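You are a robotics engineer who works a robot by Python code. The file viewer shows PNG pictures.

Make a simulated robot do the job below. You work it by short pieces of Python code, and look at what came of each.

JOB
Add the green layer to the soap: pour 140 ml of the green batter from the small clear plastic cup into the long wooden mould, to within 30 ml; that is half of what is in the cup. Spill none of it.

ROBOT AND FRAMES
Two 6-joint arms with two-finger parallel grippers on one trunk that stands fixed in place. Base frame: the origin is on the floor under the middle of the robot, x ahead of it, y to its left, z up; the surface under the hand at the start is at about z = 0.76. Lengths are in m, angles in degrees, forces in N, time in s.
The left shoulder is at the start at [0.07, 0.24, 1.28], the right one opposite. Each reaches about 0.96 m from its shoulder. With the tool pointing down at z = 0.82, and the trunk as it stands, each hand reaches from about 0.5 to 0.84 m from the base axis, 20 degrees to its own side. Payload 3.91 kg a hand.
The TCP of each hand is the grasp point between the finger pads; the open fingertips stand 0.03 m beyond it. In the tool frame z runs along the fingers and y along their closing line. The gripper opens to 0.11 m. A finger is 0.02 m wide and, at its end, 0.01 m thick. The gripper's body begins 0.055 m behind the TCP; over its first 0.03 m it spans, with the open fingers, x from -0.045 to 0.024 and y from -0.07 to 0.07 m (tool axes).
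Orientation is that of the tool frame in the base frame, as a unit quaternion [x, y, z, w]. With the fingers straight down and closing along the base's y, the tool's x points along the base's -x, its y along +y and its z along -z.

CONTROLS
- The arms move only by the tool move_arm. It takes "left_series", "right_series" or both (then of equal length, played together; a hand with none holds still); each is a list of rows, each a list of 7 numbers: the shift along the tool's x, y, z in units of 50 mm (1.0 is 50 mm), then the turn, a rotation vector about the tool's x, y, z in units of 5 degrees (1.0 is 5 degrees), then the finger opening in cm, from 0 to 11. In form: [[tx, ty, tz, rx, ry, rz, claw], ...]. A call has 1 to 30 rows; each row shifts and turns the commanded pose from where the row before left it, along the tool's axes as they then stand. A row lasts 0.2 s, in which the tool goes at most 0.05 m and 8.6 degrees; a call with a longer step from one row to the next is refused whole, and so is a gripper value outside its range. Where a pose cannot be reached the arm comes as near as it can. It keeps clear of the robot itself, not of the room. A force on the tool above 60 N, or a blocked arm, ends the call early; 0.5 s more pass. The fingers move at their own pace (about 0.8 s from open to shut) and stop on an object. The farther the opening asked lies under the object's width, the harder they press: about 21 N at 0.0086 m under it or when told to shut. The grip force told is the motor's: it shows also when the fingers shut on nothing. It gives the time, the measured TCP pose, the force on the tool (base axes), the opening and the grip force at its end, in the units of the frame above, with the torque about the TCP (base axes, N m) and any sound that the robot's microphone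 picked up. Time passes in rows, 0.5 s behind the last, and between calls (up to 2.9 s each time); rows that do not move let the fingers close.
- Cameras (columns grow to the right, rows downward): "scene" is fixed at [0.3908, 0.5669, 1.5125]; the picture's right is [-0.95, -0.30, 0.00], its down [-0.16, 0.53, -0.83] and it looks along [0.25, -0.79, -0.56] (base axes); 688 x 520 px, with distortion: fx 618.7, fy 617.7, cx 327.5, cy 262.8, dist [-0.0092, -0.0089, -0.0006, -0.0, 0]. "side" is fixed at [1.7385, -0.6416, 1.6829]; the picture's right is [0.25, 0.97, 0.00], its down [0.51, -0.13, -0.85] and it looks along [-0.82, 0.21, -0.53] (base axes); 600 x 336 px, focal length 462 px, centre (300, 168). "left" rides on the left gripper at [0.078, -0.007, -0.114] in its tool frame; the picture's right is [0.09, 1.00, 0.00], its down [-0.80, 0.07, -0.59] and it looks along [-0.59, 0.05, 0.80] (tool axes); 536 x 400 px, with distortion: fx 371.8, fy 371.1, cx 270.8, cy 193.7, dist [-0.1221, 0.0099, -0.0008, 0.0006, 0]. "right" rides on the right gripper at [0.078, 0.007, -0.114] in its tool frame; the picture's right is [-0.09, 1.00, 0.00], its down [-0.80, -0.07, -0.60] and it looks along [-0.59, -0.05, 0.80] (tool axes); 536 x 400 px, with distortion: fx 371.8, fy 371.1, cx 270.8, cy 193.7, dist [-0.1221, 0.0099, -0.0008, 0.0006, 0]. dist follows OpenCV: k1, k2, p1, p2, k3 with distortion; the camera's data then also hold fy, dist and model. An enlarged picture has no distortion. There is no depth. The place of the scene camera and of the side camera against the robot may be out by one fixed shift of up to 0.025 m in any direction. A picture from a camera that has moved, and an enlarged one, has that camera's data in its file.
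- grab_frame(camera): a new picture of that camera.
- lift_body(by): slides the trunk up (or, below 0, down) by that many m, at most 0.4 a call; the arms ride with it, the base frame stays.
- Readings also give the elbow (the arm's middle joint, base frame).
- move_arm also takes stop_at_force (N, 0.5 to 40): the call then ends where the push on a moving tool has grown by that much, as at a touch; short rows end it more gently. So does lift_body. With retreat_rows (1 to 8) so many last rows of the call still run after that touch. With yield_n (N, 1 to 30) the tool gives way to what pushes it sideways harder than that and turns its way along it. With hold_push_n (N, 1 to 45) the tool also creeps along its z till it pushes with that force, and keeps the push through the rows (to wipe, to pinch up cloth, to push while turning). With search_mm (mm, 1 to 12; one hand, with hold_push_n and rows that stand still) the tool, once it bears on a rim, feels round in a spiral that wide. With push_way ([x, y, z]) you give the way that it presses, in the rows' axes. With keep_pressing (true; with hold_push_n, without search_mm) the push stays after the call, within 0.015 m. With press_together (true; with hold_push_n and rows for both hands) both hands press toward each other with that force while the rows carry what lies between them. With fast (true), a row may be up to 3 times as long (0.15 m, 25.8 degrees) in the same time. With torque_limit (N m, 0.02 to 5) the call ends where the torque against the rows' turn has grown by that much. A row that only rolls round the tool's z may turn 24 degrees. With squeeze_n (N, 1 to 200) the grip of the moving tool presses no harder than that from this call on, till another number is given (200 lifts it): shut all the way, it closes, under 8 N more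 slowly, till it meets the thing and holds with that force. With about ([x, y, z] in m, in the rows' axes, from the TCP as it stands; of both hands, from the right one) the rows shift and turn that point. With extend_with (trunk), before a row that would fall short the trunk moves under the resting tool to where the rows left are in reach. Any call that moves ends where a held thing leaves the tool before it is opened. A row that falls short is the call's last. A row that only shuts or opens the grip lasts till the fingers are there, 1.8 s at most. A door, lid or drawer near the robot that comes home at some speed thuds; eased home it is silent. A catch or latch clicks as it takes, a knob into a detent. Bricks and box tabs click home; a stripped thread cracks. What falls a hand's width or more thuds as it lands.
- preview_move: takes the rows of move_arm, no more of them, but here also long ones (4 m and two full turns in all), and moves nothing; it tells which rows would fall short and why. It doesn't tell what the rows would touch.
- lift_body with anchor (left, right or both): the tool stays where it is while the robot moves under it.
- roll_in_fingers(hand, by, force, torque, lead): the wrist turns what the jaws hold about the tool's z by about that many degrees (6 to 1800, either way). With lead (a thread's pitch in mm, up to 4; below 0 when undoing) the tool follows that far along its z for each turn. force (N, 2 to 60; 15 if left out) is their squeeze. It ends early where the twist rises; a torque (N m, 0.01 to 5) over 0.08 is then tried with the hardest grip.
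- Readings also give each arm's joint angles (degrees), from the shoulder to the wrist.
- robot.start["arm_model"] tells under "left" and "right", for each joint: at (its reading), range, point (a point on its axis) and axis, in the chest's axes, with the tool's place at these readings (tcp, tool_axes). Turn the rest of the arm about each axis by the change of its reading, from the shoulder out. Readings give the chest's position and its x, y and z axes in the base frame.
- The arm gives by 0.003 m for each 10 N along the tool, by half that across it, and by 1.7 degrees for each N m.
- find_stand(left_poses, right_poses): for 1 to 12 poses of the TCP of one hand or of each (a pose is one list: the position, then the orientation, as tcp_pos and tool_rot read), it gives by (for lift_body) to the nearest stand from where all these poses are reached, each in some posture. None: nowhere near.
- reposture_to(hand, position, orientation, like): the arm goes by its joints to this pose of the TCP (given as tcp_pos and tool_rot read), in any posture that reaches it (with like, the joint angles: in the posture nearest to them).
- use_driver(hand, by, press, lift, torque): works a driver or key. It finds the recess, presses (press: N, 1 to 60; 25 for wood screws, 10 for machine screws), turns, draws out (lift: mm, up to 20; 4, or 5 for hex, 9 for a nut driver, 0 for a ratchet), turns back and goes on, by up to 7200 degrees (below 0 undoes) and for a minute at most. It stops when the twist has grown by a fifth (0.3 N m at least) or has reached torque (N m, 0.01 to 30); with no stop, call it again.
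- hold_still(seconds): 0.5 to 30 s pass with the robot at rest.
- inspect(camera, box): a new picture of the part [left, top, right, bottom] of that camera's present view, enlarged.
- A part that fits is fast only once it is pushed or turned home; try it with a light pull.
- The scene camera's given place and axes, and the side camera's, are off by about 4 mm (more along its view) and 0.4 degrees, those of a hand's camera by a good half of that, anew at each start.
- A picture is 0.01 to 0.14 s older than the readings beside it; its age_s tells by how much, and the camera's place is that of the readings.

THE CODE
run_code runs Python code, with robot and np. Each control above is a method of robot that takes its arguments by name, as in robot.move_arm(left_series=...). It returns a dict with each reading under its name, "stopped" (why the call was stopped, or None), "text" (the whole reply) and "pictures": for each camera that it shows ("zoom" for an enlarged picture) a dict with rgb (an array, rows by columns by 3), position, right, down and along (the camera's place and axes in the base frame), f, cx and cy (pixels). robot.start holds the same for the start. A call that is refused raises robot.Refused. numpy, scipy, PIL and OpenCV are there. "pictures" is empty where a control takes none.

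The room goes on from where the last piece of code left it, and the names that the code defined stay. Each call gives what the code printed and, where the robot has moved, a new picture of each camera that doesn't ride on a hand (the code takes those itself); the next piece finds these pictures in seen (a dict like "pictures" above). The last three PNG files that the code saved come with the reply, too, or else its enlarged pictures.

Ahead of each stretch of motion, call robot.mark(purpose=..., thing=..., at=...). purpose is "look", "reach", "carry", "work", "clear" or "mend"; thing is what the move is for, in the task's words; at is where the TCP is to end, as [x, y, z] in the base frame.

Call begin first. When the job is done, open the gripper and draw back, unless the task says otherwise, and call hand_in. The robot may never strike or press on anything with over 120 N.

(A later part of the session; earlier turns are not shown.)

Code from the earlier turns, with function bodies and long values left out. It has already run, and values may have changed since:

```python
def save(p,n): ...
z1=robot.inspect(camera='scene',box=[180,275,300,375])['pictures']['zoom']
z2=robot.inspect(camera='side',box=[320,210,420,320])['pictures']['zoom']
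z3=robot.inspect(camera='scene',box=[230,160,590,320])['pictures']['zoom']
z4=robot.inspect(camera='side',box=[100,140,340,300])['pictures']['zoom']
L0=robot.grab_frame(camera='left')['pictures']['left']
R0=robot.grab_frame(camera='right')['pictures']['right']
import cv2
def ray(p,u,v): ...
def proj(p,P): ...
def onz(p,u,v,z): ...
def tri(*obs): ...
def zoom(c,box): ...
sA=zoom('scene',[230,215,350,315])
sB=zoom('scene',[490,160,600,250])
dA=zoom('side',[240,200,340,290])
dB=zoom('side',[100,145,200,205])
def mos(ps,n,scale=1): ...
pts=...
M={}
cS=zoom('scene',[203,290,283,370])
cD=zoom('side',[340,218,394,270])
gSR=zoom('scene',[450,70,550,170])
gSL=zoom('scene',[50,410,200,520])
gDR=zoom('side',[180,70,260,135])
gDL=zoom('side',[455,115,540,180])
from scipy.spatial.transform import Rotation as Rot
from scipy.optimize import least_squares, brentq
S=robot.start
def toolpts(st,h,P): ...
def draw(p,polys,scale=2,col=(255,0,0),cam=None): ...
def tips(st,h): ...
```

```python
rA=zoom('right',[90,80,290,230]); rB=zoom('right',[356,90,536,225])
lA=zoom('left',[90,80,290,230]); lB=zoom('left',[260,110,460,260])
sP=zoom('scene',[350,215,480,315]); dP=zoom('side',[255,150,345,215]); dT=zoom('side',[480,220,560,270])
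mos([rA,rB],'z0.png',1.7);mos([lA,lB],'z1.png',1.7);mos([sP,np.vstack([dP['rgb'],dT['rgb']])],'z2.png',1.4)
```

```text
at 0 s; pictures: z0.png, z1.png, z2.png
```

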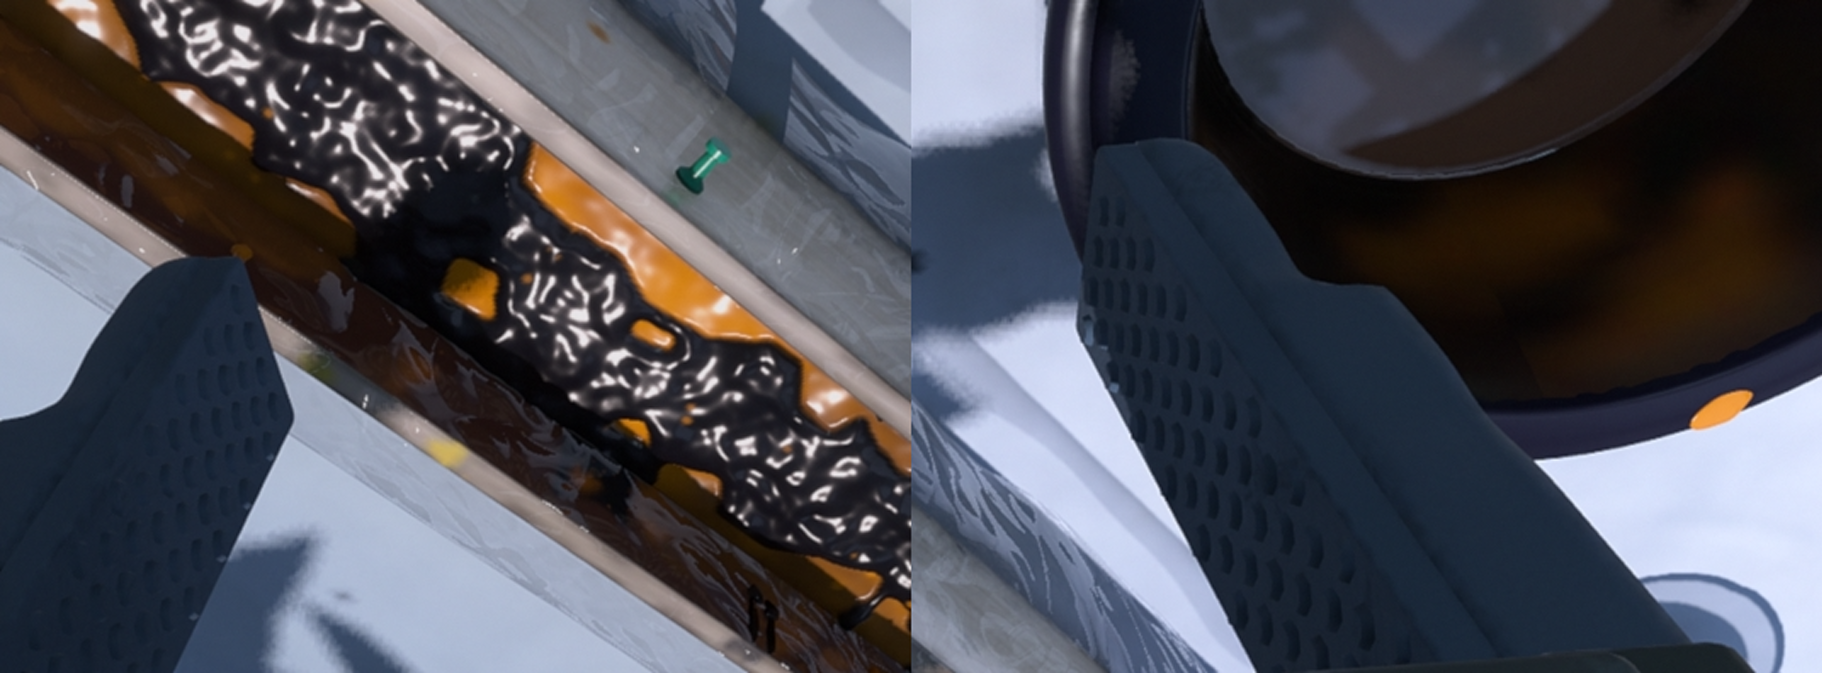

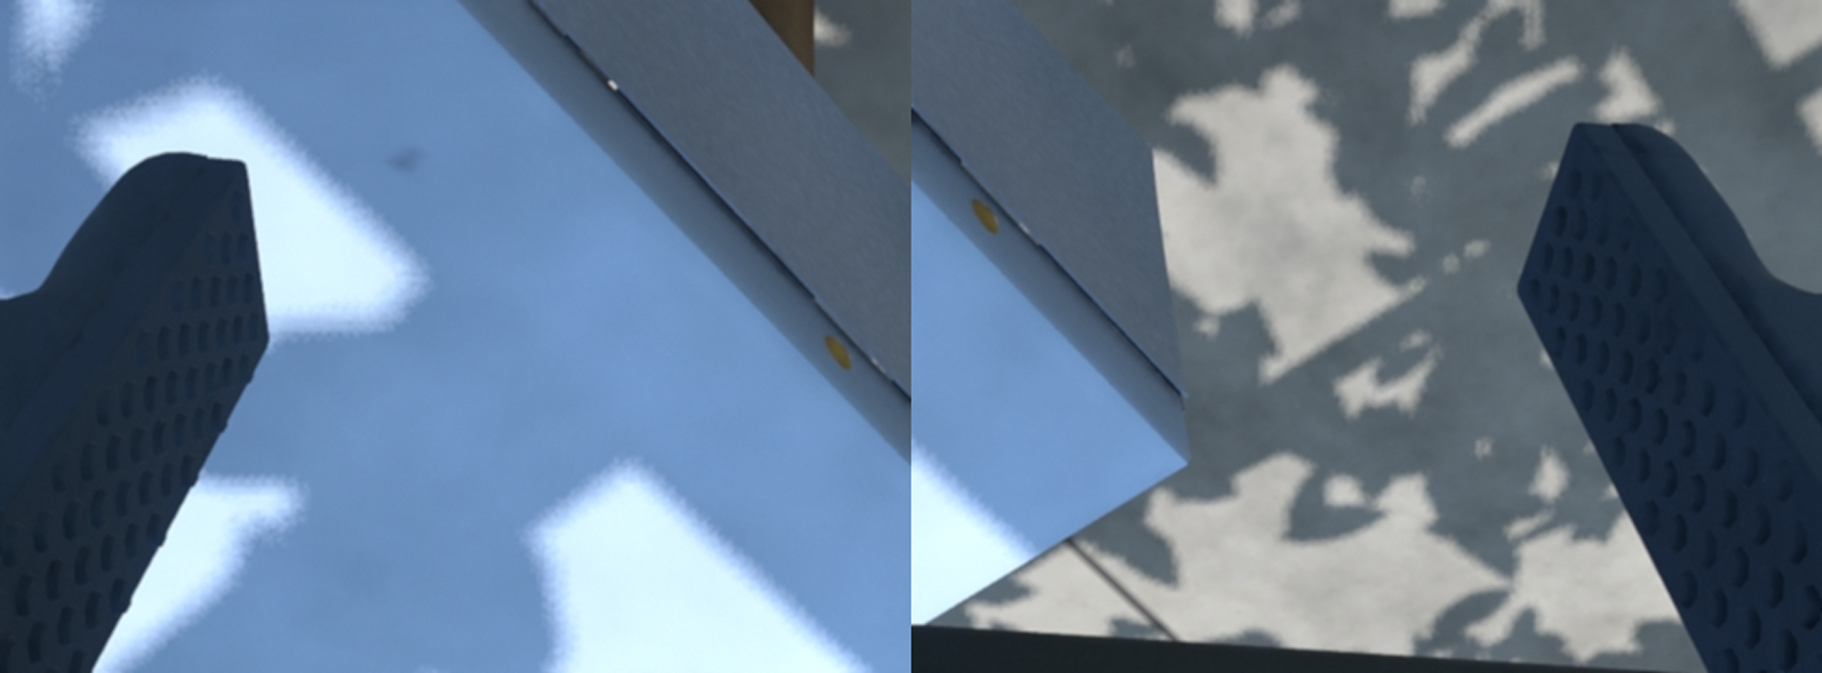

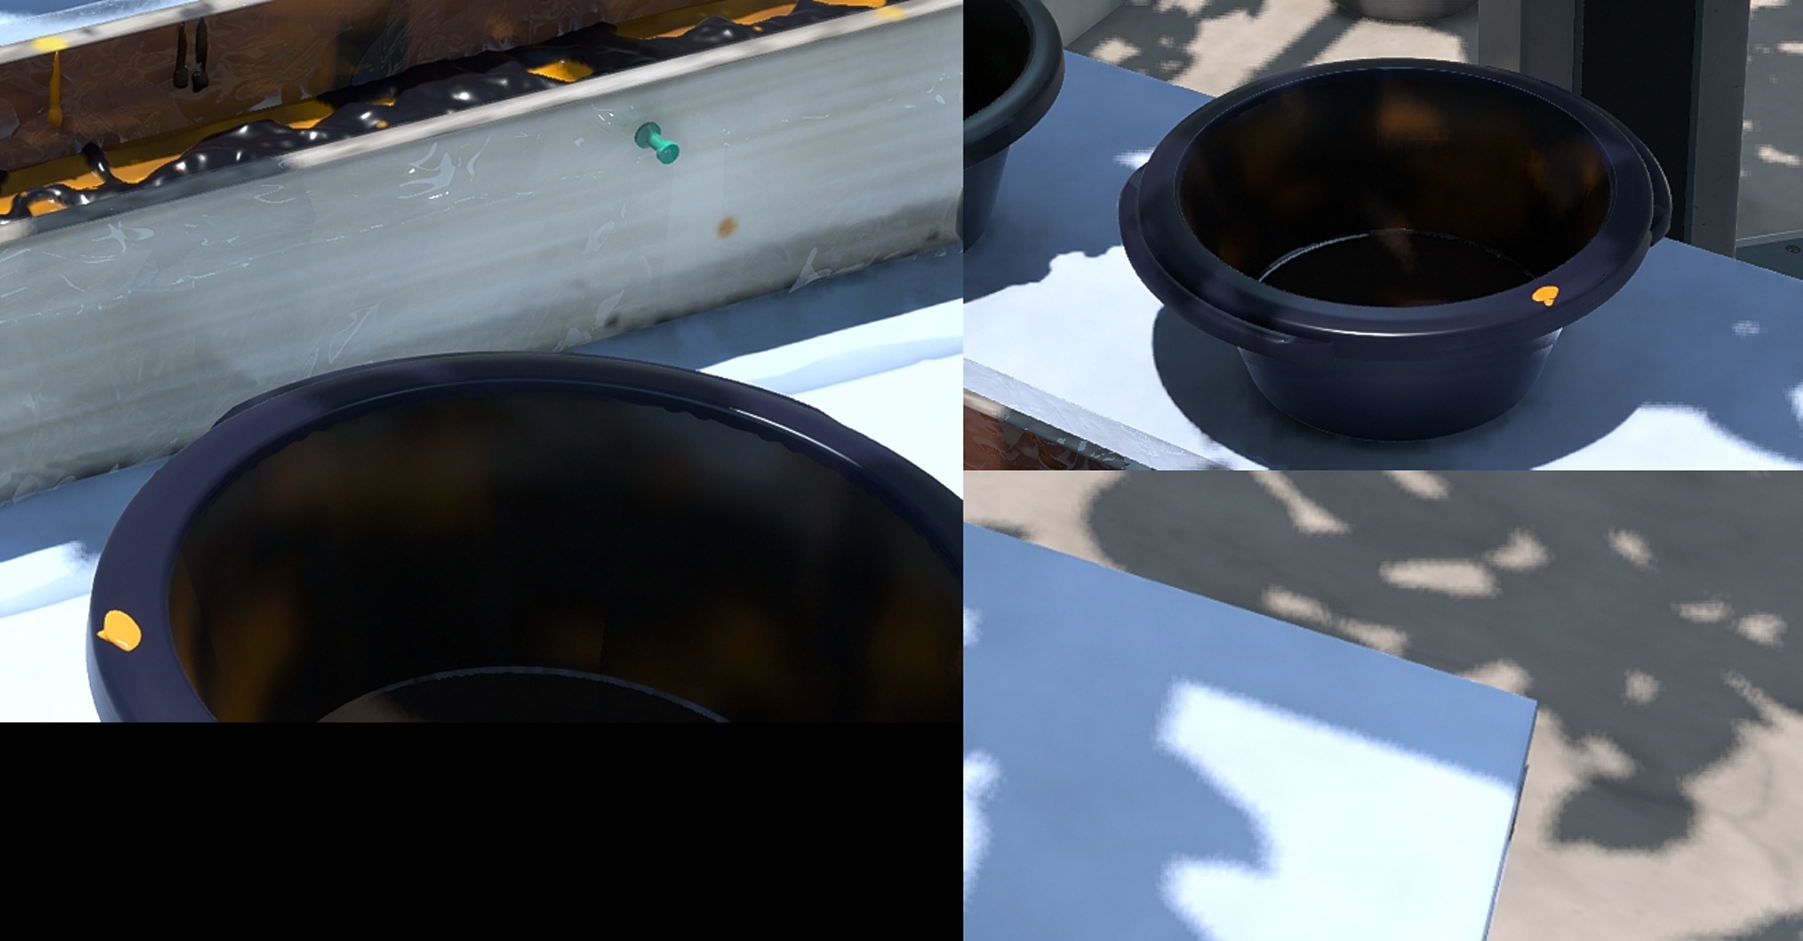

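```python
def px(u,v,s,ox=0,oy=0): return ((u-ox+0.5)/s-0.5,(v-oy+0.5)/s-0.5)
def corr(p,c):
    # c: 3 shift (camera axes), 3 rotvec (camera axes)
    A=np.array([p['right'],p['down'],p['along']],float).T
    U,_,Vt=np.linalg.svd(A);A=U@Vt
    q=dict(p);q['position']=np.array(p['position'])+A@c[:3]
    B=A@Rot.from_rotvec(c[3:6]).as_matrix()
    q['right'],q['down'],q['along']=B.T
    return q
W={} # world landmarks: name -> list of (cam,pic,uv)
for k,o in pts.items(): W[k]=[('scene',o[0][0],o[0][1:]),('side',o[1][0],o[1][1:])]
W['pin']=[('right',rA,px(716,150,1.7)),('scene',sP,px(668,153,1.4))]
W['knot']=[('right',rA,px(600,33,1.7)),('scene',sP,px(727,226,1.4))]
W['drip']=[('right',rB,px(1721,410,1.7,911.2)),('scene',sP,px(122,629,1.4)),('side',dP,px(1545,293,1.4,963.2))]
W['tc']=[('left',lB,px(1187,464,1.7,911.2)),('side',dT,px(1536,701,1.4,963.2,470.4))]
W['bd']=[('right',rA,px(768,641,1.7)),('scene',sP,px(181,78,1.4))]
# tool features: (cam,pic,state,hand,kind,sx,sy,uv)
T=[]
def addT(cam,pic,st,h,lst):
    for kind,sx,sy,uv in lst: T.append((cam,pic,st,h,kind,sx,sy,uv))
addT('scene',gSR,S,'right',[('fs',-1,1,px(395,339,1.3)),('fs',1,1,px(439,343,1.3))])
addT('scene',gSL,S,'left',[('fs',-1,1,px(1087,613,1.3,894.4)),('fs',1,1,px(1149,633,1.3,894.4)),('b2',1,1,px(1324,463,1.3,894.4)),('b1',1,1,px(1397,357,1.3,894.4)),('tip',-1,-1,px(1563,298,1.3,894.4)),('tip',1,-1,px(1652,321,1.3,894.4))])
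addT('side',gDR,S,'right',[('b2',-1,-1,px(437,286,2)),('b1',-1,-1,px(511,279,2)),('b1',-1,1,px(689,260,2)),('b2',-1,1,px(761,253,2)),('tip',-1,-1,px(436,568,2)),('tip',-1,1,px(811,525,2))])
addT('side',gDL,S,'left',[('b2',-1,-1,px(527,312,2)),('b1',-1,-1,px(591,303,2)),('b2',-1,1,px(810,271,2)),('fs',1,-1,px(380,323,2)),('fs',-1,-1,px(402,342,2)),('tip',1,1,px(695,490,2)),('tip',-1,1,px(732,522,2))])
addT('right',rA,S,'right',[('tip',1,-1,px(243,258,1.7)),('tip',-1,-1,px(294,418,1.7))])
addT('right',rB,S,'right',[('tip',1,1,px(1097,146,1.7,911.2)),('tip',-1,1,px(1076,325,1.7,911.2))])
addT('left',lA,S,'left',[('tip',1,-1,px(245,162,1.7)),('tip',-1,-1,px(269,338,1.7))])
addT('left',lB,S,'left',[('tip',1,1,px(1576,124,1.7,911.2)),('tip',-1,1,px(1517,292,1.7,911.2))])
addT('left',L0,S,'left',[('b2',1,-1,px(72,453,1.7)),('b1',1,-1,px(260,470,1.7)),('b1',1,1,px(724,495,1.7)),('b2',1,1,px(885,497,1.7))])
addT('right',R0,S,'right',[('b2',1,-1,px(985,473,1.7,911)),('b1',1,-1,px(1135,467,1.7,911)),('b1',1,1,px(1555,443,1.7,911)),('b2',1,1,px(1726,429,1.7,911))])
cams=['scene','side','left','right']
def bundle(verbose=True):
    names=list(W)
    X0=[tri(*[(p,)+tuple(uv) for c,p,uv in W[k]])[0] for k in names]
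    g0=np.array([.024,.03,.053,-.065,.006,.02,-.045,.01,.03,0.])
    x0=np.r_[np.zeros(24),np.zeros(3),g0,np.ravel(X0)]
    def unpack(x):
        C={c:x[6*i:6*i+6].copy() for i,c in enumerate(cams)}
        for c in('scene','side'):
            p=S['pictures'][c];C[c][:3]+=np.array([p['right'],p['down'],p['along']])@x[24:27]
        return C,x[27:37],dict(zip(names,x[37:].reshape(-1,3)))
    def res(x):
        C,g,X=unpack(x);r=[]
        for k in names:
            for c,p,uv in W[k]: r+=list((proj(corr(p,C[c]),X[k])[0]-uv)/1.2)
        for c,p,st,h,kind,sx,sy,uv in T:
            w=st[h+'_grip_width']/2
            P={'b1':[sx*g[0],sy*g[1],g[3]],'b2':[sx*g[0],sy*g[2],g[3]],'fs':[sx*g[4],sy*(w+g[5]),g[6]],'tip':[sx*g[7],sy*(w+g[9]),g[8]]}[kind]
            r+=list((proj(corr(p,C[c]),toolpts(st,h,P))[0]-uv)/(2.0 if kind=='tip' else 1.5))
        for i,c in enumerate(cams):
            k=1 if i<2 else .6
            r+=list(x[6*i:6*i+3]/(k*np.array([.004,.004,.008])))+list(x[6*i+3:6*i+6]/(k*np.radians(.4)))
        r+=list(x[24:27]/.015)+[(g[7]-.01)/.001,(g[8]-.03)/.001,g[9]/.0005]
        zt=[X[k][2] for k in('LNt','LFt','RNt','RFt')];r+=list((zt-np.mean(zt))/.0005)
        zt=[X[k][2] for k in('LNb','LFb','tc')];r+=list((zt-np.mean(zt))/.0007)
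        return np.array(r)
    o=least_squares(res,x0,x_scale=0.01)
    C,g,X=unpack(o.x)
    if verbose:
        cov=np.linalg.inv(o.jac.T@o.jac);sd=np.sqrt(np.diag(cov))
        print('cost',o.cost,len(o.fun),np.abs(o.fun).max(),'shift',o.x[24:27]);print('g',g)
        for c in cams: print(c,C[c][:3],np.degrees(C[c][3:]))
        for i,k in enumerate(names): print(k,X[k],sd[37+3*i:40+3*i])
    return C,g,X
CC,gg,X=bundle()
```

```text
cost 66.68558644535793 157 6.239816626364387 shift [0.0163 0.0038 0.0047]
g [ 0.0225  0.025   0.0456 -0.0634  0.0056  0.0171 -0.0493  0.0094  0.0293
  0.0002]
scene [-0.0184 -0.0061 -0.0004] [ 0.0783 -0.3835  0.0585]
side [ 0.0084  0.004  -0.01  ] [ 0.018  -0.2962  0.1467]
left [-0.0041 -0.0034  0.009 ] [ 0.1248  0.0709 -0.0402]
right [ 0.0024 -0.0003 -0.0002] [ 0.4722 -0.0158  0.2339]
LNt [ 0.8208 -0.3324  0.8495] [0.0008 0.0008 0.0012]
LFt [ 0.8865 -0.4052  0.8495] [0.0008 0.0009 0.0012]
LNb [ 0.8211 -0.3329  0.7596] [0.0008 0.0008 0.0012]
LFb [ 0.8866 -0.4058  0.7595] [0.0009 0.0009 0.0012]
RNt [ 0.2473 -0.8435  0.8495] [0.0009 0.0012 0.0012]
RFt [ 0.3137 -0.917   0.8498] [0.0009 0.0012 0.0012]
pin [ 0.5219 -0.582   0.8313] [0.0007 0.0007 0.0013]
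knot [ 0.5045 -0.6122  0.7908] [0.0008 0.0008 0.0014]
drip [ 0.6095 -0.2746  0.8582] [0.0006 0.0006 0.0011]
tc [0.9048 0.3078 0.7573] [0.0008 0.0007 0.0012]
bd [ 0.6737 -0.5853  0.832 ] [0.0008 0.0009 0.0014]
at 0 s; pictures: none, as the robot has not moved
```

```python
def fitcirc(obs,x0,fix=None):
    def res(x):
        r=[]
        for p,uvs in obs:
            for uv in uvs:
                P=onz(p,*uv,x[2]);r.append(np.hypot(*(P[:2]-x[:2]))-x[3])
        if fix: r+=[10*(x[i]-v) for i,v in fix.items()]
        return r
    o=least_squares(res,x0);return o.x,np.std(o.fun)
cSc=corr(cS,CC['scene']);cDc=corr(cD,CC['side'])
h=lambda L:[px(u,v,2) for u,v in L]
rim,e=fitcirc([(cSc,h([(304,385),(700,118),(1054,325),(640,586),(420,540),(900,525),(540,143),(900,152)])),(cDc,h([(359,210),(570,76),(828,240),(620,379),(450,335),(760,345)]))],[.83,-.2,.83,.05]);print('rim',rim,e)
liq,e=fitcirc([(cSc,h([(357,470),(450,346),(560,292),(700,264),(850,277),(950,322),(1020,400),(640,696),(500,668),(800,671),(950,590)])),(cDc,h([(380,252),(570,165),(700,197),(795,295),(600,447),(450,400)]))],[.83,-.2,.81,.05]);print('liq',liq,e)
bas,e=fitcirc([(cSc,h([(440,828),(520,892),(680,928),(850,900),(960,835),(1015,750)])),(cDc,h([(400,505),(490,572),(720,555),(752,515)]))],[.83,-.2,.76,.04],{0:rim[0],1:rim[1]});print('base',bas,e)
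def circ(c,n=72):
    a=np.linspace(0,2*np.pi,n,endpoint=False);return np.c_[c[0]+c[3]*np.cos(a),c[1]+c[3]*np.sin(a),np.full(n,c[2])]
mos([draw(cS,[circ(rim),circ(liq),circ(bas)],2,cam=cSc)],'z0.png');mos([draw(cD,[circ(rim),circ(liq),circ(bas)],2,cam=cDc)],'z1.png')
z3c=corr(z3,CC['scene']);z4c=corr(z4,CC['side']);z1c=corr(z1,CC['scene']);z2c=corr(z2,CC['side'])
bowl,e=fitcirc([(z3c,[(249,380),(370,303),(508,395),(385,477)]),(z4c,[(392,80),(475,39),(551,80),(475,124)])],[.5,-.3,.85,.12]);print('bowl',bowl,e)
bowl2,e=fitcirc([(z3c,[(481,268),(570,224),(600,340),(680,305)]),(z4c,[(244,45),(310,6),(376,38),(310,76)])],[.3,-.5,.85,.12]);print('bowl2',bowl2,e)
lad,e=fitcirc([(z1c,[(66,305),(100,358),(165,371),(235,357)]),(z2c,[(251,200),(270,225),(325,228),(347,205)])],[.93,-.2,.76,.04],{2:.76});print('ladle',lad,e, onz(z2c,295,320,.765))
print('flap',onz(corr(dA,CC['side']),446,135,.85),onz(corr(dA,CC['side']),446,135,.845))
```

```text
rim [ 0.8161 -0.2052  0.8302  0.0513] 0.0004362059936877112
liq [ 0.8163 -0.2051  0.8075  0.0468] 0.0003820882220817049
base [ 0.8161 -0.2052  0.7608  0.0427] 0.00031640645506928806
bowl [ 0.5055 -0.314   0.8485  0.1246] 0.004606605635996133
bowl2 [ 0.3308 -0.5459  0.8562  0.1099] 0.0060082921293879874
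ladle [ 0.8986 -0.2235  0.76    0.0434] 0.0007774244271225769 [ 1.0318 -0.2798  0.765 ]
flap [ 0.8154 -0.3166  0.85  ] [ 0.8098 -0.3147  0.845 ]
at 0 s; pictures: z0.png, z1.png
```

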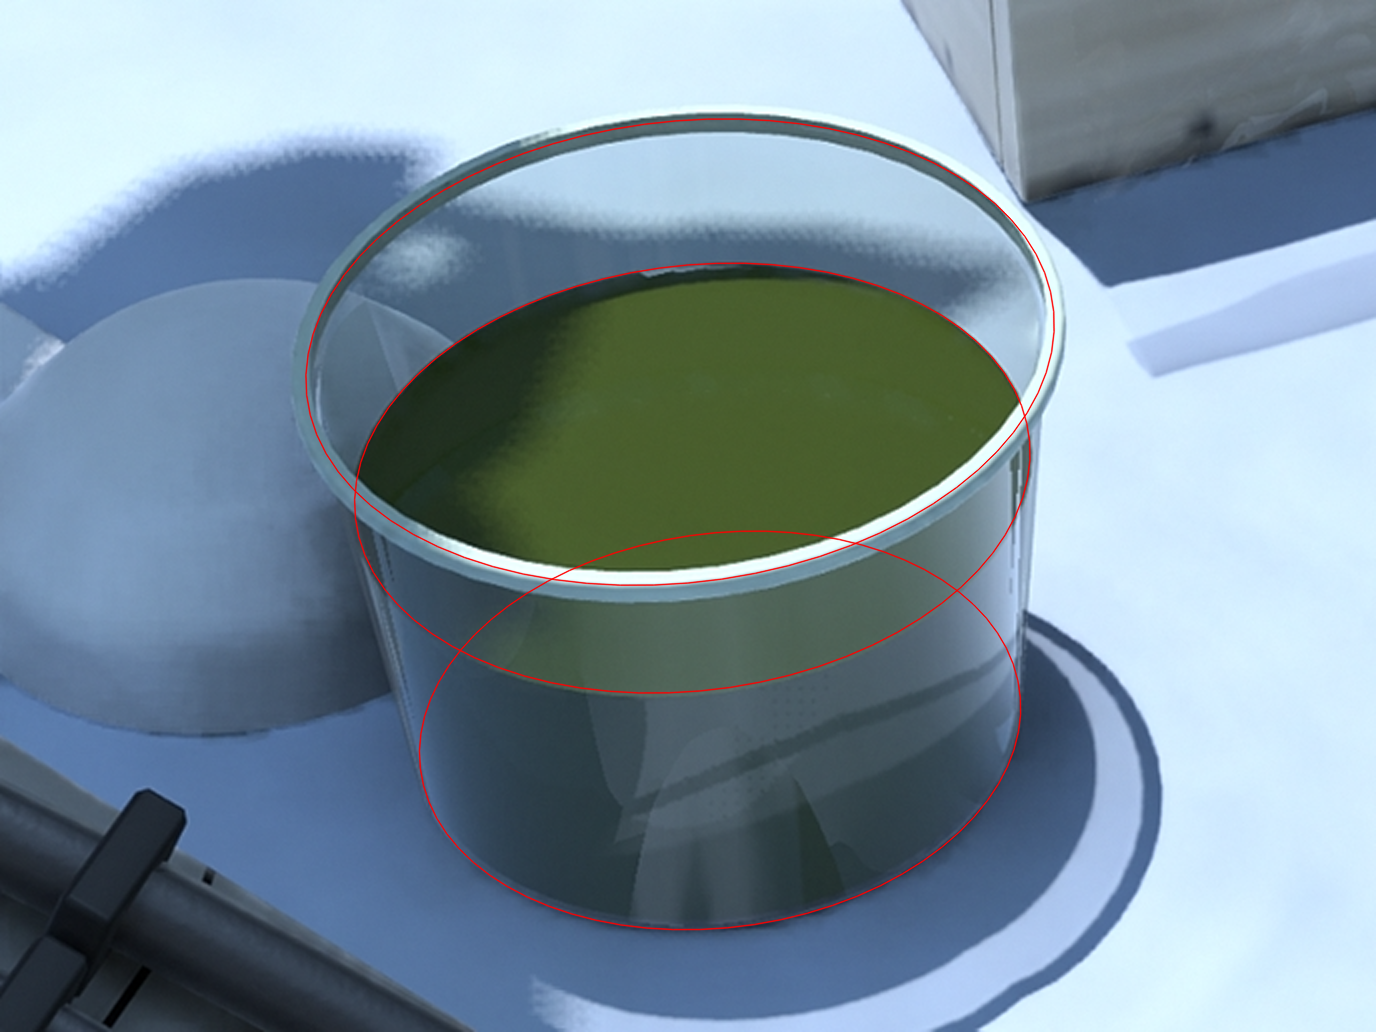

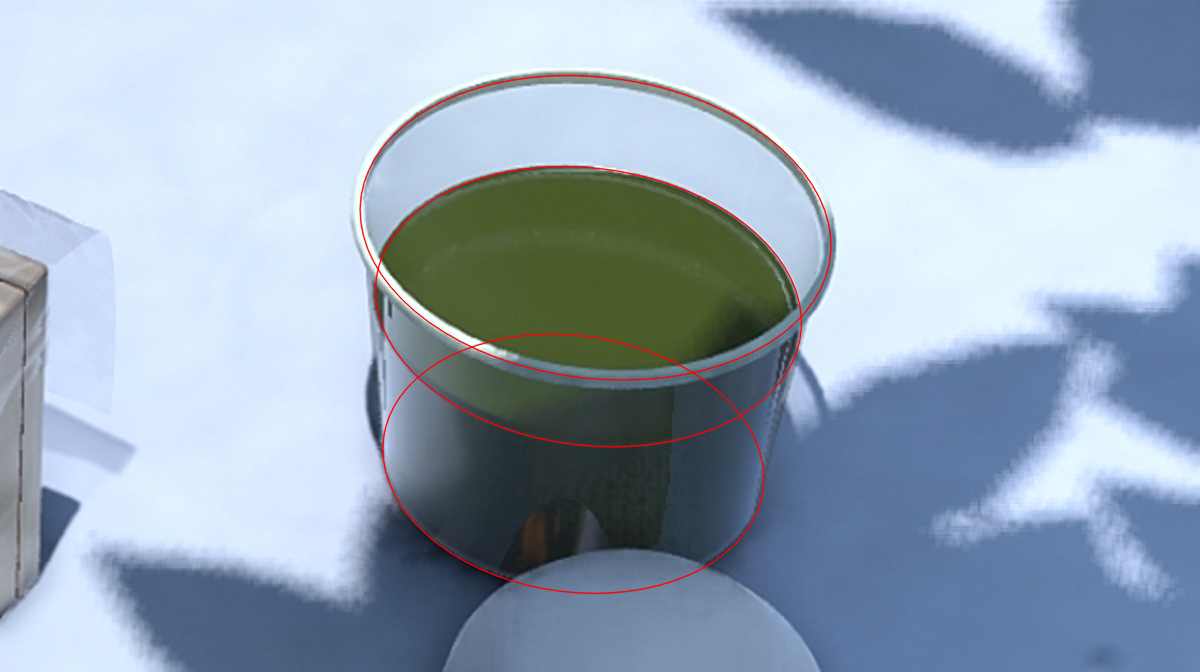

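```python
AM=S['arm_model']['right'];chest=np.array(S['chest position']);CA=np.array(S['chest axes']).T
def fk(q):
    R=np.eye(3);t=np.zeros(3);P=[]
    for i in range(7):
        p=np.array(AM['point'][i]);a=np.array(AM['axis'][i]);P.append(R@p+t)
        if i==2: continue
        Ri=Rot.from_rotvec(a/np.linalg.norm(a)*np.radians(q[i]-AM['at'][i])).as_matrix()
        t=t+R@(p-Ri@p);R=R@Ri
    return chest+CA@(R@np.array(AM['tcp'])+t),CA@R@np.array(AM['tool_axes']).T,chest+np.array(P)@CA.T
idx=[0,1,3,4,5,6];rng=np.array(AM['range'])[idx]
def ik(p,R,q0):
    def res(x):
        q=np.zeros(7);q[idx]=x;a,B,_=fk(q)
        return np.r_[(a-p),.2*Rot.from_matrix(B.T@R).as_rotvec()]
    o=least_squares(res,np.clip(np.array(q0)[idx],rng[:,0]+.01,rng[:,1]-.01),bounds=(rng[:,0],rng[:,1]),xtol=1e-10,ftol=1e-12,gtol=1e-12)
    q=np.zeros(7);q[idx]=o.x;return q,np.linalg.norm(o.fun)
def Rtool(head,pitch):
    h,p=np.radians([head,pitch]);z=np.array([np.cos(h)*np.cos(p),np.sin(h)*np.cos(p),-np.sin(p)])
    x=np.array([np.cos(h)*np.sin(p),np.sin(h)*np.sin(p),np.cos(p)]);return np.c_[x,np.cross(z,x),z]
q0=np.array(S['right_joint angles']);print(fk(q0)[0])
cupxy=np.array([.8162,-.2052]);ZT=.7597
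obs_pts=np.vstack([circ([.5055,-.314,.86,.125]),circ([.3308,-.5459,.865,.115]),np.linspace(X['LNt'],X['RNt'],80),np.linspace(X['LFt'],X['RFt'],80)])
def armclear(q):
    a,B,P=fk(q);L=np.vstack([np.linspace(P[1],P[3],20),np.linspace(P[3],P[5],30),np.linspace(P[5],a-B[:,2]*.1,8)])
    return np.linalg.norm(L[:,None]-obs_pts[None],axis=2).min()
rs=np.random.RandomState(0)
def allik(p,R):
    sols=[]
    for k in range(25):
        g=np.zeros(7);g[idx]=rs.uniform(rng[:,0],rng[:,1]);q,e=ik(p,R,g)
        if e<1e-4 and not any(np.abs(q-s).max()<1 for s in sols): sols.append(q)
    return sols
for head,pitch in [(-15,25),(-25,25),(-35,25),(-25,30)]:
    R=Rtool(head,pitch);p=np.r_[cupxy,.795]-.015*R[:,2]
    for q in allik(p,R): print(head,pitch,q.round(0),fk(q)[2][3],fk(q)[2][5],round(armclear(q),3))
mc=(X['LNt']+X['LFt'])/2;mu=(X['RNt']+X['RFt'])/2-mc;mu[2]=0;mu/=np.linalg.norm(mu);print(mc,mu,np.degrees(np.arctan2(mu[1],mu[0])))
HM=np.degrees(np.arctan2(mu[1],mu[0]))+90;mn=np.array([np.cos(np.radians(HM)),np.sin(np.radians(HM)),0])
for s in (.1,.2,.3):
  for tilt in (0,55,-55):
    R=Rot.from_rotvec(mn*np.radians(tilt)).as_matrix()@Rtool(HM,25);p=mc+mu*s+[0,0,.07]-.015*R[:,2]
    for q in allik(p,R): print(s,tilt,q.round(0),fk(q)[2][3],fk(q)[2][5],round(armclear(q),3))
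```

```text
[ 0.4402 -0.5485  1.0883]
-15 25 [  28.   -8.    0.   57.  -47.  -27. -134.] [ 0.2808 -0.1855  0.9316] [ 0.6368 -0.157   0.8817] 0.045
-15 25 [ 28.  -8.   0.  57. 133.  27.  46.] [ 0.2807 -0.1856  0.9315] [ 0.6367 -0.1572  0.8816] 0.045
-25 25 [  31.  -10.    0.   52.  -64.  -35. -116.] [ 0.2951 -0.1682  0.9439] [ 0.6479 -0.1266  0.8817] 0.065
-25 25 [ 31. -10.   0.  52. 116.  35.  64.] [ 0.295  -0.1684  0.9438] [ 0.6478 -0.1268  0.8816] 0.065
-35 25 [  35.  -12.    0.   44.  -74.  -44. -102.] [ 0.3173 -0.1549  0.9632] [ 0.6641 -0.0985  0.8816] 0.087
-35 25 [ 35. -12.   0.  44. 106.  44.  78.] [ 0.3172 -0.155   0.963 ] [ 0.664  -0.0987  0.8817] 0.087
-25 30 [  32.  -10.    0.   53.  -54.  -39. -125.] [ 0.3004 -0.1698  0.9472] [ 0.6554 -0.1301  0.8975] 0.072
-25 30 [ 32. -10.   0.  53. 126.  39.  55.] [ 0.3003 -0.17    0.947 ] [ 0.6553 -0.1303  0.8975] 0.072
[ 0.8536 -0.3688  0.8495] [-0.7461 -0.6658  0.    ] -138.2557851113081
0.1 0 [  32.    6.    0.   72.  -44.  -59. -125.] [ 0.3007 -0.2828  0.9428] [ 0.6554 -0.2967  1.0062] 0.096
0.1 0 [ 32.   6.   0.  72. 136.  59.  55.] [ 0.3005 -0.283   0.9427] [ 0.6552 -0.2968  1.0061] 0.096
0.1 55 [ 23.  12.   0.  78. 146.  35. 103.] [ 0.2458 -0.3245  0.9186] [ 0.6023 -0.3441  0.9692] 0.077
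0.1 55 [ 23.  12.   0.  78. -34. -35. -77.] [ 0.2459 -0.3244  0.9186] [ 0.6024 -0.3439  0.9693] 0.077
0.1 -55 [ 40.   1.   0.  52. 106.  70.  25.] [ 0.3477 -0.246   0.9773] [ 0.7082 -0.2496  0.9692] 0.111
0.1 -55 [  40.    1.    0.   52.  -74.  -70. -155.] [ 0.3479 -0.2459  0.9774] [ 0.7084 -0.2495  0.9692] 0.111
0.2 0 [  21.   16.    0.   86.  -33.  -62. -128.] [ 0.2311 -0.3508  0.9189] [ 0.5808 -0.3633  1.0062] 0.095
0.2 0 [ 21.  16.   0.  86. 147.  62.  52.] [ 0.231  -0.351   0.9188] [ 0.5806 -0.3634  1.0061] 0.095
0.2 55 [ 12.  23.   0.  89. -24. -37. -75.] [ 0.1713 -0.4001  0.9157] [ 0.5278 -0.4105  0.9693] 0.076
0.2 55 [ 12.  23.   0.  89. 156.  37. 105.] [ 0.1712 -0.4003  0.9158] [ 0.5277 -0.4107  0.9692] 0.076
0.2 -55 [  28.    8.    0.   72.  -64.  -70. -163.] [ 0.2759 -0.2975  0.9292] [ 0.6338 -0.316   0.9692] 0.081
0.2 -55 [ 28.   8.   0.  72. 116.  70.  17.] [ 0.2757 -0.2977  0.9292] [ 0.6336 -0.3161  0.9692] 0.08
0.3 0 [  10.   29.    0.   96.  -22.  -64. -123.] [ 0.1539 -0.4369  0.9297] [ 0.5062 -0.4299  1.0062] 0.088
0.3 0 [ 10.  29.   0.  96. 158.  64.  57.] [ 0.1537 -0.4371  0.9297] [ 0.506  -0.43    1.0061] 0.088
0.3 55 [  0.  37.   0.  96. -20. -36. -62.] [ 0.0931 -0.4871  0.9531] [ 0.4532 -0.4771  0.9692] 0.094
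0.3 55 [  0.  37.   0.  96. 160.  36. 118.] [ 0.093  -0.4873  0.9532] [ 0.4531 -0.4773  0.9692] 0.094
0.3 -55 [ 17.  18.   0.  85. 127.  72.  14.] [ 0.2032 -0.3666  0.9128] [ 0.559  -0.3827  0.9692] 0.082
0.3 -55 [  17.   18.    0.   85.  -53.  -72. -166.] [ 0.2034 -0.3664  0.9128] [ 0.5592 -0.3826  0.9692] 0.082
at 0 s; pictures: none, as the robot has not moved
```

```python
from scipy.spatial.transform import Slerp
def pose(st,h='right'): return np.array(st[h+'_tcp_pos']),Rot.from_quat(st[h+'_tool_rot']).as_matrix()
def rows_from(p,R,poses,claw):
    rows=[];claws=np.broadcast_to(claw,len(poses))
    for (p1,R1),c in zip(poses,claws):
        rows.append([float(v) for v in np.r_[R.T@(p1-p)/.05,np.degrees(Rot.from_matrix(R.T@R1).as_rotvec())/5,c]]);p,R=p1,R1
    return rows
def ease(n,a=.3):
    t=(np.arange(n)+.5)/n;v=np.minimum(1,np.minimum(t,1-t)/a);v=np.sin(v*np.pi/2)**2 if a>.34 else v
    return np.cumsum(v)/v.sum()
def bez(P,s):
    P=[np.array(x,float) for x in P]
    while len(P)>1: P=[a*(1-s)+b*s for a,b in zip(P,P[1:])]
    return P[0]
def slerp(R0,R1,s): return R0@Rot.from_rotvec(Rot.from_matrix(R0.T@R1).as_rotvec()*s).as_matrix()
def check(poses,q,every=2):
    for i,(p,R) in enumerate(poses):
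        qn,e=ik(p,R,q)
        if i%every==every-1 or e>1e-4: print(i,p.round(3),qn.round(0),'dq',np.abs(qn-q).max().round(1),'e',round(e,4),'clr',round(armclear(qn),3))
        q=qn
    return q
def maxstep(rows):
    r=np.array(rows);return np.linalg.norm(r[:,:3],axis=1).max()*.05,np.linalg.norm(r[:,3:6],axis=1).max()*5
HG,PG=-30,25
Rg=Rtool(HG,PG);pg=np.r_[cupxy,.795]-.015*Rg[:,2];pre=pg-.085*Rg[:,2]
p0,R0m=pose(S)
path=[(bez([p0,p0+[.08,.17,0],pre+[-.07,.0,.10],pre],s),slerp(R0m,Rg,s)) for s in ease(28,.25)]
check(path,q0)
rows=rows_from(p0,R0m,path,11);print(maxstep(rows))
print(robot.preview_move(right_series=rows)['text'])
```

```text
1 [ 0.446 -0.545  1.086] [-14. 106.   0. 109. 100. -73.  18.] dq 3.8 e 0.0 clr 0.321
3 [ 0.457 -0.523  1.084] [-22. 117.   0. 111. 104. -63.  16.] dq 6.2 e 0.0 clr 0.319
5 [ 0.475 -0.487  1.079] [-30. 133.   0. 113. 107. -52.  15.] dq 8.0 e 0.0 clr 0.317
7 [ 0.502 -0.438  1.067] [-37. 147.   0. 115. 106. -42.  14.] dq 5.5 e 0.0113 clr 0.304
8 [ 0.517 -0.412  1.059] [-38. 147.   0. 117.  99. -38.  14.] dq 6.8 e 0.0391 clr 0.297
9 [ 0.532 -0.387  1.049] [-38. 147.   0. 119.  90. -34.  16.] dq 9.0 e 0.0661 clr 0.289
10 [ 0.547 -0.362  1.038] [-40. 147.   0. 120.  79. -31.  20.] dq 11.6 e 0.0922 clr 0.28
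11 [ 0.563 -0.338  1.026] [-41. 147.   0. 122.  64. -29.  26.] dq 14.2 e 0.1171 clr 0.27
12 [ 0.578 -0.314  1.013] [-43. 147.   0. 122.  49. -28.  33.] dq 15.8 e 0.1408 clr 0.259
13 [ 0.594 -0.292  0.999] [-45. 147.   0. 123.  33. -29.  39.] dq 15.7 e 0.1631 clr 0.247
14 [ 0.61  -0.271  0.984] [-48. 147.   0. 123.  19. -32.  43.] dq 14.0 e 0.184 clr 0.236
15 [ 0.625 -0.251  0.969] [-51. 147.   0. 123.   7. -35.  44.] dq 11.8 e 0.2034 clr 0.224
16 [ 0.64  -0.232  0.954] [-54. 147.   0. 122.  -3. -38.  43.] dq 9.8 e 0.2212 clr 0.212
17 [ 0.655 -0.216  0.938] [-56. 147.   0. 120. -11. -41.  41.] dq 8.2 e 0.2374 clr 0.2
18 [ 0.67  -0.201  0.922] [-59. 147.   0. 119. -18. -44.  38.] dq 7.0 e 0.2519 clr 0.188
19 [ 0.684 -0.188  0.906] [-61. 147.   0. 117. -24. -46.  34.] dq 6.1 e 0.2648 clr 0.177
20 [ 0.697 -0.177  0.89 ] [-64. 147.   0. 115. -29. -49.  30.] dq 5.4 e 0.2759 clr 0.165
21 [ 0.709 -0.169  0.876] [-66. 147.   0. 113. -34. -50.  25.] dq 4.5 e 0.2845 clr 0.155
22 [ 0.718 -0.165  0.864] [-66. 147.   0. 112. -36. -50.  22.] dq 3.8 e 0.2905 clr 0.152
23 [ 0.726 -0.162  0.854] [-66. 147.   0. 111. -38. -49.  18.] dq 3.2 e 0.2948 clr 0.152
24 [ 0.731 -0.161  0.847] [-66. 147.   0. 111. -39. -49.  16.] dq 2.4 e 0.2977 clr 0.152
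25 [ 0.735 -0.16   0.841] [-66. 147.   0. 110. -40. -48.  14.] dq 1.7 e 0.2995 clr 0.151
26 [ 0.737 -0.16   0.838] [-66. 147.   0. 110. -41. -48.  13.] dq 1.0 e 0.3004 clr 0.151
27 [ 0.738 -0.16   0.837] [-66. 147.   0. 110. -41. -48.  13.] dq 0.3 e 0.3007 clr 0.151
(np.float64(0.031239199392151935), np.float64(7.362397310689679))
right hand would fall short: row 8, 9, 10, 11, 12, 13, 14, 15, 16, 17, 18, 19, 20, 21, 22, 23, 24, 25, 26 (row 8: joint 2 at its end (1 is at the shoulder); short by 0.012 m and 3.0 degrees; the last pose is in reach with the trunk moved by 0.15 m; with extend_with the robot looks for a place from which the rows are in reach)
at 0 s; pictures: scene, side
```

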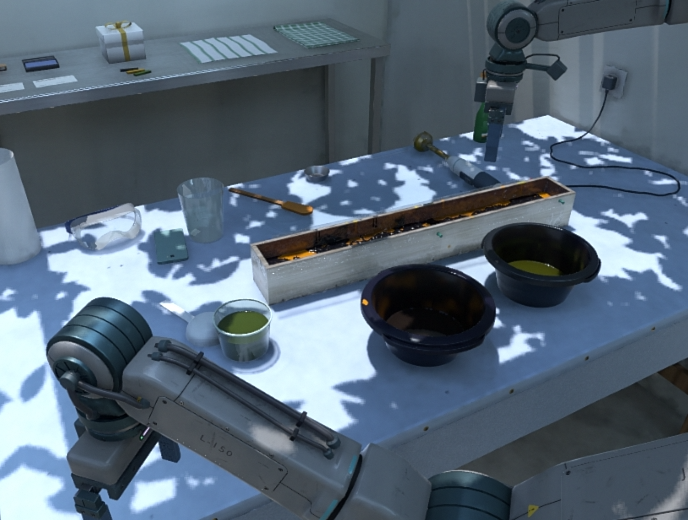

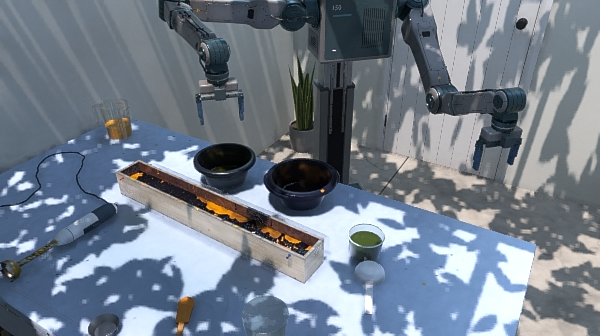

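```python
sols=allik(pre,Rg)
for qe in sols:
    print(qe.round(0))
    for s in np.linspace(0,1,11):
        q=q0+(qe-q0)*s;a,B,P=fk(q)
        print('  ',round(s,1),a.round(3),B[:,2].round(2),'elb',P[3].round(2),'wr',P[5].round(2),round(armclear(q),3))
```

```text
[  21.  -18.    0.   70.  -66.  -44. -123.]
   0.0 [ 0.44  -0.549  1.088] [ 0.  0. -1.] elb [ 0.1  -0.65  1.33] wr [ 0.44 -0.55  1.28] 0.323
   0.1 [ 0.478 -0.586  1.046] [ 0.19 -0.06 -0.98] elb [ 0.09 -0.65  1.25] wr [ 0.44 -0.57  1.23] 0.279
   0.2 [ 0.51  -0.612  1.001] [ 0.34 -0.14 -0.93] elb [ 0.09 -0.64  1.17] wr [ 0.45 -0.59  1.18] 0.232
   0.3 [ 0.54  -0.625  0.953] [ 0.45 -0.22 -0.87] elb [ 0.1  -0.61  1.1 ] wr [ 0.45 -0.58  1.12] 0.184
   0.4 [ 0.567 -0.619  0.904] [ 0.51 -0.31 -0.8 ] elb [ 0.11 -0.56  1.03] wr [ 0.47 -0.56  1.06] 0.136
   0.5 [ 0.593 -0.592  0.859] [ 0.55 -0.39 -0.74] elb [ 0.13 -0.5   0.97] wr [ 0.49 -0.52  1.  ] 0.086
   0.6 [ 0.622 -0.544  0.821] [ 0.58 -0.45 -0.68] elb [ 0.15 -0.44  0.93] wr [ 0.51 -0.46  0.95] 0.061
   0.7 [ 0.652 -0.474  0.795] [ 0.61 -0.49 -0.63] elb [ 0.18 -0.36  0.9 ] wr [ 0.54 -0.38  0.91] 0.009
   0.8 [ 0.683 -0.385  0.787] [ 0.65 -0.51 -0.57] elb [ 0.2  -0.28  0.89] wr [ 0.56 -0.29  0.89] 0.019
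   0.9 [ 0.713 -0.279  0.8  ] [ 0.71 -0.5  -0.5 ] elb [ 0.22 -0.2   0.9 ] wr [ 0.58 -0.18  0.9 ] 0.028
   1.0 [ 0.738 -0.16   0.837] [ 0.78 -0.45 -0.42] elb [ 0.23 -0.12  0.92] wr [ 0.59 -0.07  0.92] 0.12
[ 21. -18.   0.  70. 114.  44.  57.]
   0.0 [ 0.44  -0.549  1.088] [ 0.  0. -1.] elb [ 0.1  -0.65  1.33] wr [ 0.44 -0.55  1.28] 0.323
   0.1 [ 0.49  -0.524  1.056] [ 0.26  0.27 -0.93] elb [ 0.09 -0.65  1.25] wr [ 0.44 -0.57  1.23] 0.284
   0.2 [ 0.542 -0.503  1.037] [ 0.51  0.44 -0.74] elb [ 0.09 -0.64  1.17] wr [ 0.45 -0.59  1.18] 0.25
   0.3 [ 0.591 -0.487  1.026] [ 0.72  0.5  -0.48] elb [ 0.1  -0.61  1.1 ] wr [ 0.45 -0.58  1.12] 0.222
   0.4 [ 0.634 -0.477  1.014] [ 0.87  0.44 -0.23] elb [ 0.11 -0.56  1.03] wr [ 0.47 -0.56  1.06] 0.171
   0.5 [ 0.671 -0.466  0.995] [ 0.96  0.28 -0.02] elb [ 0.13 -0.5   0.97] wr [ 0.49 -0.52  1.  ] 0.114
   0.6 [ 0.701 -0.447  0.967] [0.99 0.06 0.09] elb [ 0.15 -0.44  0.93] wr [ 0.51 -0.46  0.95] 0.071
   0.7 [ 0.723 -0.411  0.93 ] [ 0.98 -0.16  0.08] elb [ 0.18 -0.36  0.9 ] wr [ 0.54 -0.38  0.91] 0.05
   0.8 [ 0.739 -0.352  0.89 ] [ 0.94 -0.34 -0.03] elb [ 0.2  -0.28  0.89] wr [ 0.56 -0.29  0.89] 0.033
   0.9 [ 0.745 -0.268  0.856] [ 0.87 -0.44 -0.21] elb [ 0.22 -0.2   0.9 ] wr [ 0.58 -0.18  0.9 ] 0.036
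   1.0 [ 0.738 -0.16   0.837] [ 0.78 -0.45 -0.42] elb [ 0.23 -0.12  0.92] wr [ 0.59 -0.07  0.92] 0.12
at 0 s; pictures: none, as the robot has not moved
```

```python
from scipy.optimize import minimize
from scipy.spatial import cKDTree
qe=[q for q in sols if q[5]<0][0]
obs_all=np.vstack([obs_pts,circ([*cupxy,.832,.053])]);tree=cKDTree(obs_all)
def boxpts(x,y,z,n=3): return np.array([[a,b,c] for a in np.linspace(*x,2) for b in np.linspace(*y,n) for c in np.linspace(*z,n)])
GP=np.vstack([boxpts((-.01,.01),(.055,.07),(-.055,.03)),boxpts((-.01,.01),(-.07,-.055),(-.055,.03)),boxpts((-.024,.024),(-.075,.075),(-.11,-.055)),boxpts((-.045,-.02),(-.02,.02),(-.11,-.055)),boxpts((.06,.11),(-.025,.025),(-.15,-.10))])
def evalq(q):
    a,B,P=fk(q);L=np.vstack([np.linspace(P[1],P[3],6)[3:],np.linspace(P[3],P[5],14),np.linspace(P[5],a-B[:,2]*.1,3)])
    G=a+GP@B.T
    return a,B,tree.query(L)[0].min(),tree.query(G)[0].min()
def mk(x):
    c1=q0+(qe-q0)/3;c2=q0+2*(qe-q0)/3;c1[idx]+=x[:6];c2[idx]+=x[6:];return [q0,c1,c2,qe]
def res(x):
    Q=np.array([bez(mk(x),s) for s in np.linspace(0,1,15)]);E=[evalq(q) for q in Q]
    A=np.array([e[0] for e in E]);rv=np.array([Rot.from_matrix(a[1].T@b[1]).as_rotvec() for a,b in zip(E,E[1:])])
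    lim=np.maximum(0,np.maximum(rng[:,0]+4-Q[:,idx],Q[:,idx]-rng[:,1]+4))
    return np.r_[np.diff(A,axis=0).ravel()*4,rv.ravel()*.8,np.diff(Q,axis=0).ravel()*.006,[10*max(0,.115-e[2]) for e in E],[10*max(0,.06-e[3]) for e in E[:-2]],lim.ravel()*.1]
o=least_squares(res,np.zeros(12),x_scale=10,max_nfev=40);CP=mk(o.x)
ss=np.linspace(0,1,201);FK=[fk(bez(CP,s)) for s in ss]
d=np.r_[0,np.cumsum([np.hypot(np.linalg.norm(b[0]-a[0])/.05,np.degrees(Rot.from_matrix(a[1].T@b[1]).magnitude())/8.6) for a,b in zip(FK,FK[1:])])]
off=p0-FK[0][0];Roff=Rot.from_matrix(R0m@FK[0][1].T).as_rotvec()
path=[]
for e in ease(29,.2):
    s=np.interp(e*d[-1],d,ss);q=bez(CP,s);a,B,c1,c2=evalq(q)
    B=Rot.from_matrix(B).as_matrix()
    path.append((a+off*(1-e),Rot.from_rotvec(Roff*(1-e)).as_matrix()@B));print(path[-1][0].round(3),B[:,2].round(2),q.round(0),round(c1,3),round(c2,3))
rows=rows_from(p0,R0m,path,11);print(maxstep(rows))
print(robot.preview_move(right_series=rows)['text'])
```

```text
[ 0.443 -0.552  1.084] [ 0.   -0.01 -1.  ] [ -7.  98.   0. 109.  94. -81.  19.] 0.322 0.191
[ 0.443 -0.552  1.08 ] [ 0.01 -0.03 -1.  ] [ -6.  96.   0. 110.  92. -81.  18.] 0.318 0.186
[ 0.443 -0.552  1.074] [ 0.03 -0.06 -1.  ] [ -6.  95.   0. 111.  88. -82.  17.] 0.312 0.177
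[ 0.445 -0.55   1.066] [ 0.07 -0.1  -0.99] [ -5.  92.   0. 113.  83. -83.  14.] 0.303 0.166
[ 0.449 -0.547  1.057] [ 0.12 -0.14 -0.98] [ -4.  88.   0. 114.  77. -84.  11.] 0.293 0.153
[ 0.457 -0.542  1.047] [ 0.18 -0.17 -0.97] [ -2.  83.   0. 116.  69. -86.   5.] 0.281 0.138
[ 0.468 -0.534  1.038] [ 0.26 -0.2  -0.95] [ -1.  78.   0. 118.  62. -87.  -1.] 0.27 0.125
[ 0.48  -0.524  1.031] [ 0.33 -0.22 -0.92] [  1.  73.   0. 119.  54. -87.  -8.] 0.26 0.115
[ 0.494 -0.512  1.026] [ 0.41 -0.23 -0.88] [  2.  67.   0. 120.  47. -88. -16.] 0.252 0.108
[ 0.51  -0.499  1.021] [ 0.48 -0.24 -0.85] [  4.  61.   0. 121.  41. -88. -24.] 0.241 0.105
[ 0.526 -0.484  1.018] [ 0.54 -0.24 -0.8 ] [  6.  54.   0. 121.  34. -88. -33.] 0.205 0.096
[ 0.543 -0.469  1.015] [ 0.6  -0.25 -0.76] [  7.  48.   0. 121.  27. -87. -43.] 0.17 0.09
[ 0.56  -0.452  1.013] [ 0.65 -0.26 -0.72] [  9.  41.   0. 120.  20. -87. -54.] 0.138 0.084
[ 0.579 -0.434  1.01 ] [ 0.68 -0.27 -0.68] [ 11.  34.   0. 119.  12. -86. -64.] 0.115 0.079
[ 0.597 -0.415  1.006] [ 0.71 -0.29 -0.64] [ 13.  27.   0. 118.   5. -84. -75.] 0.106 0.075
[ 0.616 -0.395  1.001] [ 0.73 -0.31 -0.61] [ 14.  20.   0. 116.  -2. -82. -85.] 0.113 0.07
[ 0.633 -0.373  0.995] [ 0.73 -0.34 -0.59] [ 16.  14.   0. 113.  -9. -79. -95.] 0.134 0.065
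[ 0.65  -0.351  0.987] [ 0.74 -0.36 -0.57] [  17.    8.    0.  110.  -15.  -77. -103.] 0.127 0.061
[ 0.666 -0.328  0.978] [ 0.73 -0.39 -0.56] [  18.    2.    0.  106.  -22.  -74. -111.] 0.122 0.057
[ 0.681 -0.305  0.967] [ 0.73 -0.41 -0.55] [  19.   -2.    0.  102.  -28.  -70. -117.] 0.121 0.056
[ 0.695 -0.28   0.954] [ 0.72 -0.44 -0.53] [  20.   -6.    0.   98.  -34.  -67. -121.] 0.123 0.056
[ 0.707 -0.256  0.939] [ 0.72 -0.46 -0.52] [  21.  -10.    0.   93.  -40.  -63. -125.] 0.125 0.059
[ 0.718 -0.231  0.921] [ 0.73 -0.47 -0.5 ] [  21.  -13.    0.   88.  -47.  -59. -127.] 0.127 0.052
[ 0.727 -0.208  0.901] [ 0.74 -0.48 -0.47] [  21.  -15.    0.   83.  -53.  -55. -127.] 0.125 0.045
[ 0.733 -0.19   0.881] [ 0.75 -0.48 -0.45] [  21.  -16.    0.   79.  -57.  -51. -126.] 0.124 0.032
[ 0.736 -0.176  0.863] [ 0.77 -0.47 -0.44] [  21.  -17.    0.   75.  -61.  -48. -125.] 0.123 0.022
[ 0.737 -0.167  0.849] [ 0.78 -0.46 -0.43] [  21.  -17.    0.   72.  -64.  -46. -124.] 0.121 0.025
[ 0.738 -0.162  0.84 ] [ 0.78 -0.46 -0.42] [  21.  -18.    0.   71.  -65.  -45. -123.] 0.12 0.026
[ 0.738 -0.16   0.837] [ 0.78 -0.45 -0.42] [  21.  -18.    0.   70.  -66.  -44. -123.] 0.12 0.028
(np.float64(0.032377758023127375), np.float64(8.175086740922495))
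right hand would fall short: row 23, 24, 25, 26, 27, 28, 29 (row 23: the arm would meet the robot's body; short by 0.01 m and 2.0 degrees; the last pose is in reach with the trunk moved by 0.15 m; with extend_with the robot looks for a place from which the rows are in reach)
at 0 s; pictures: scene, side
```

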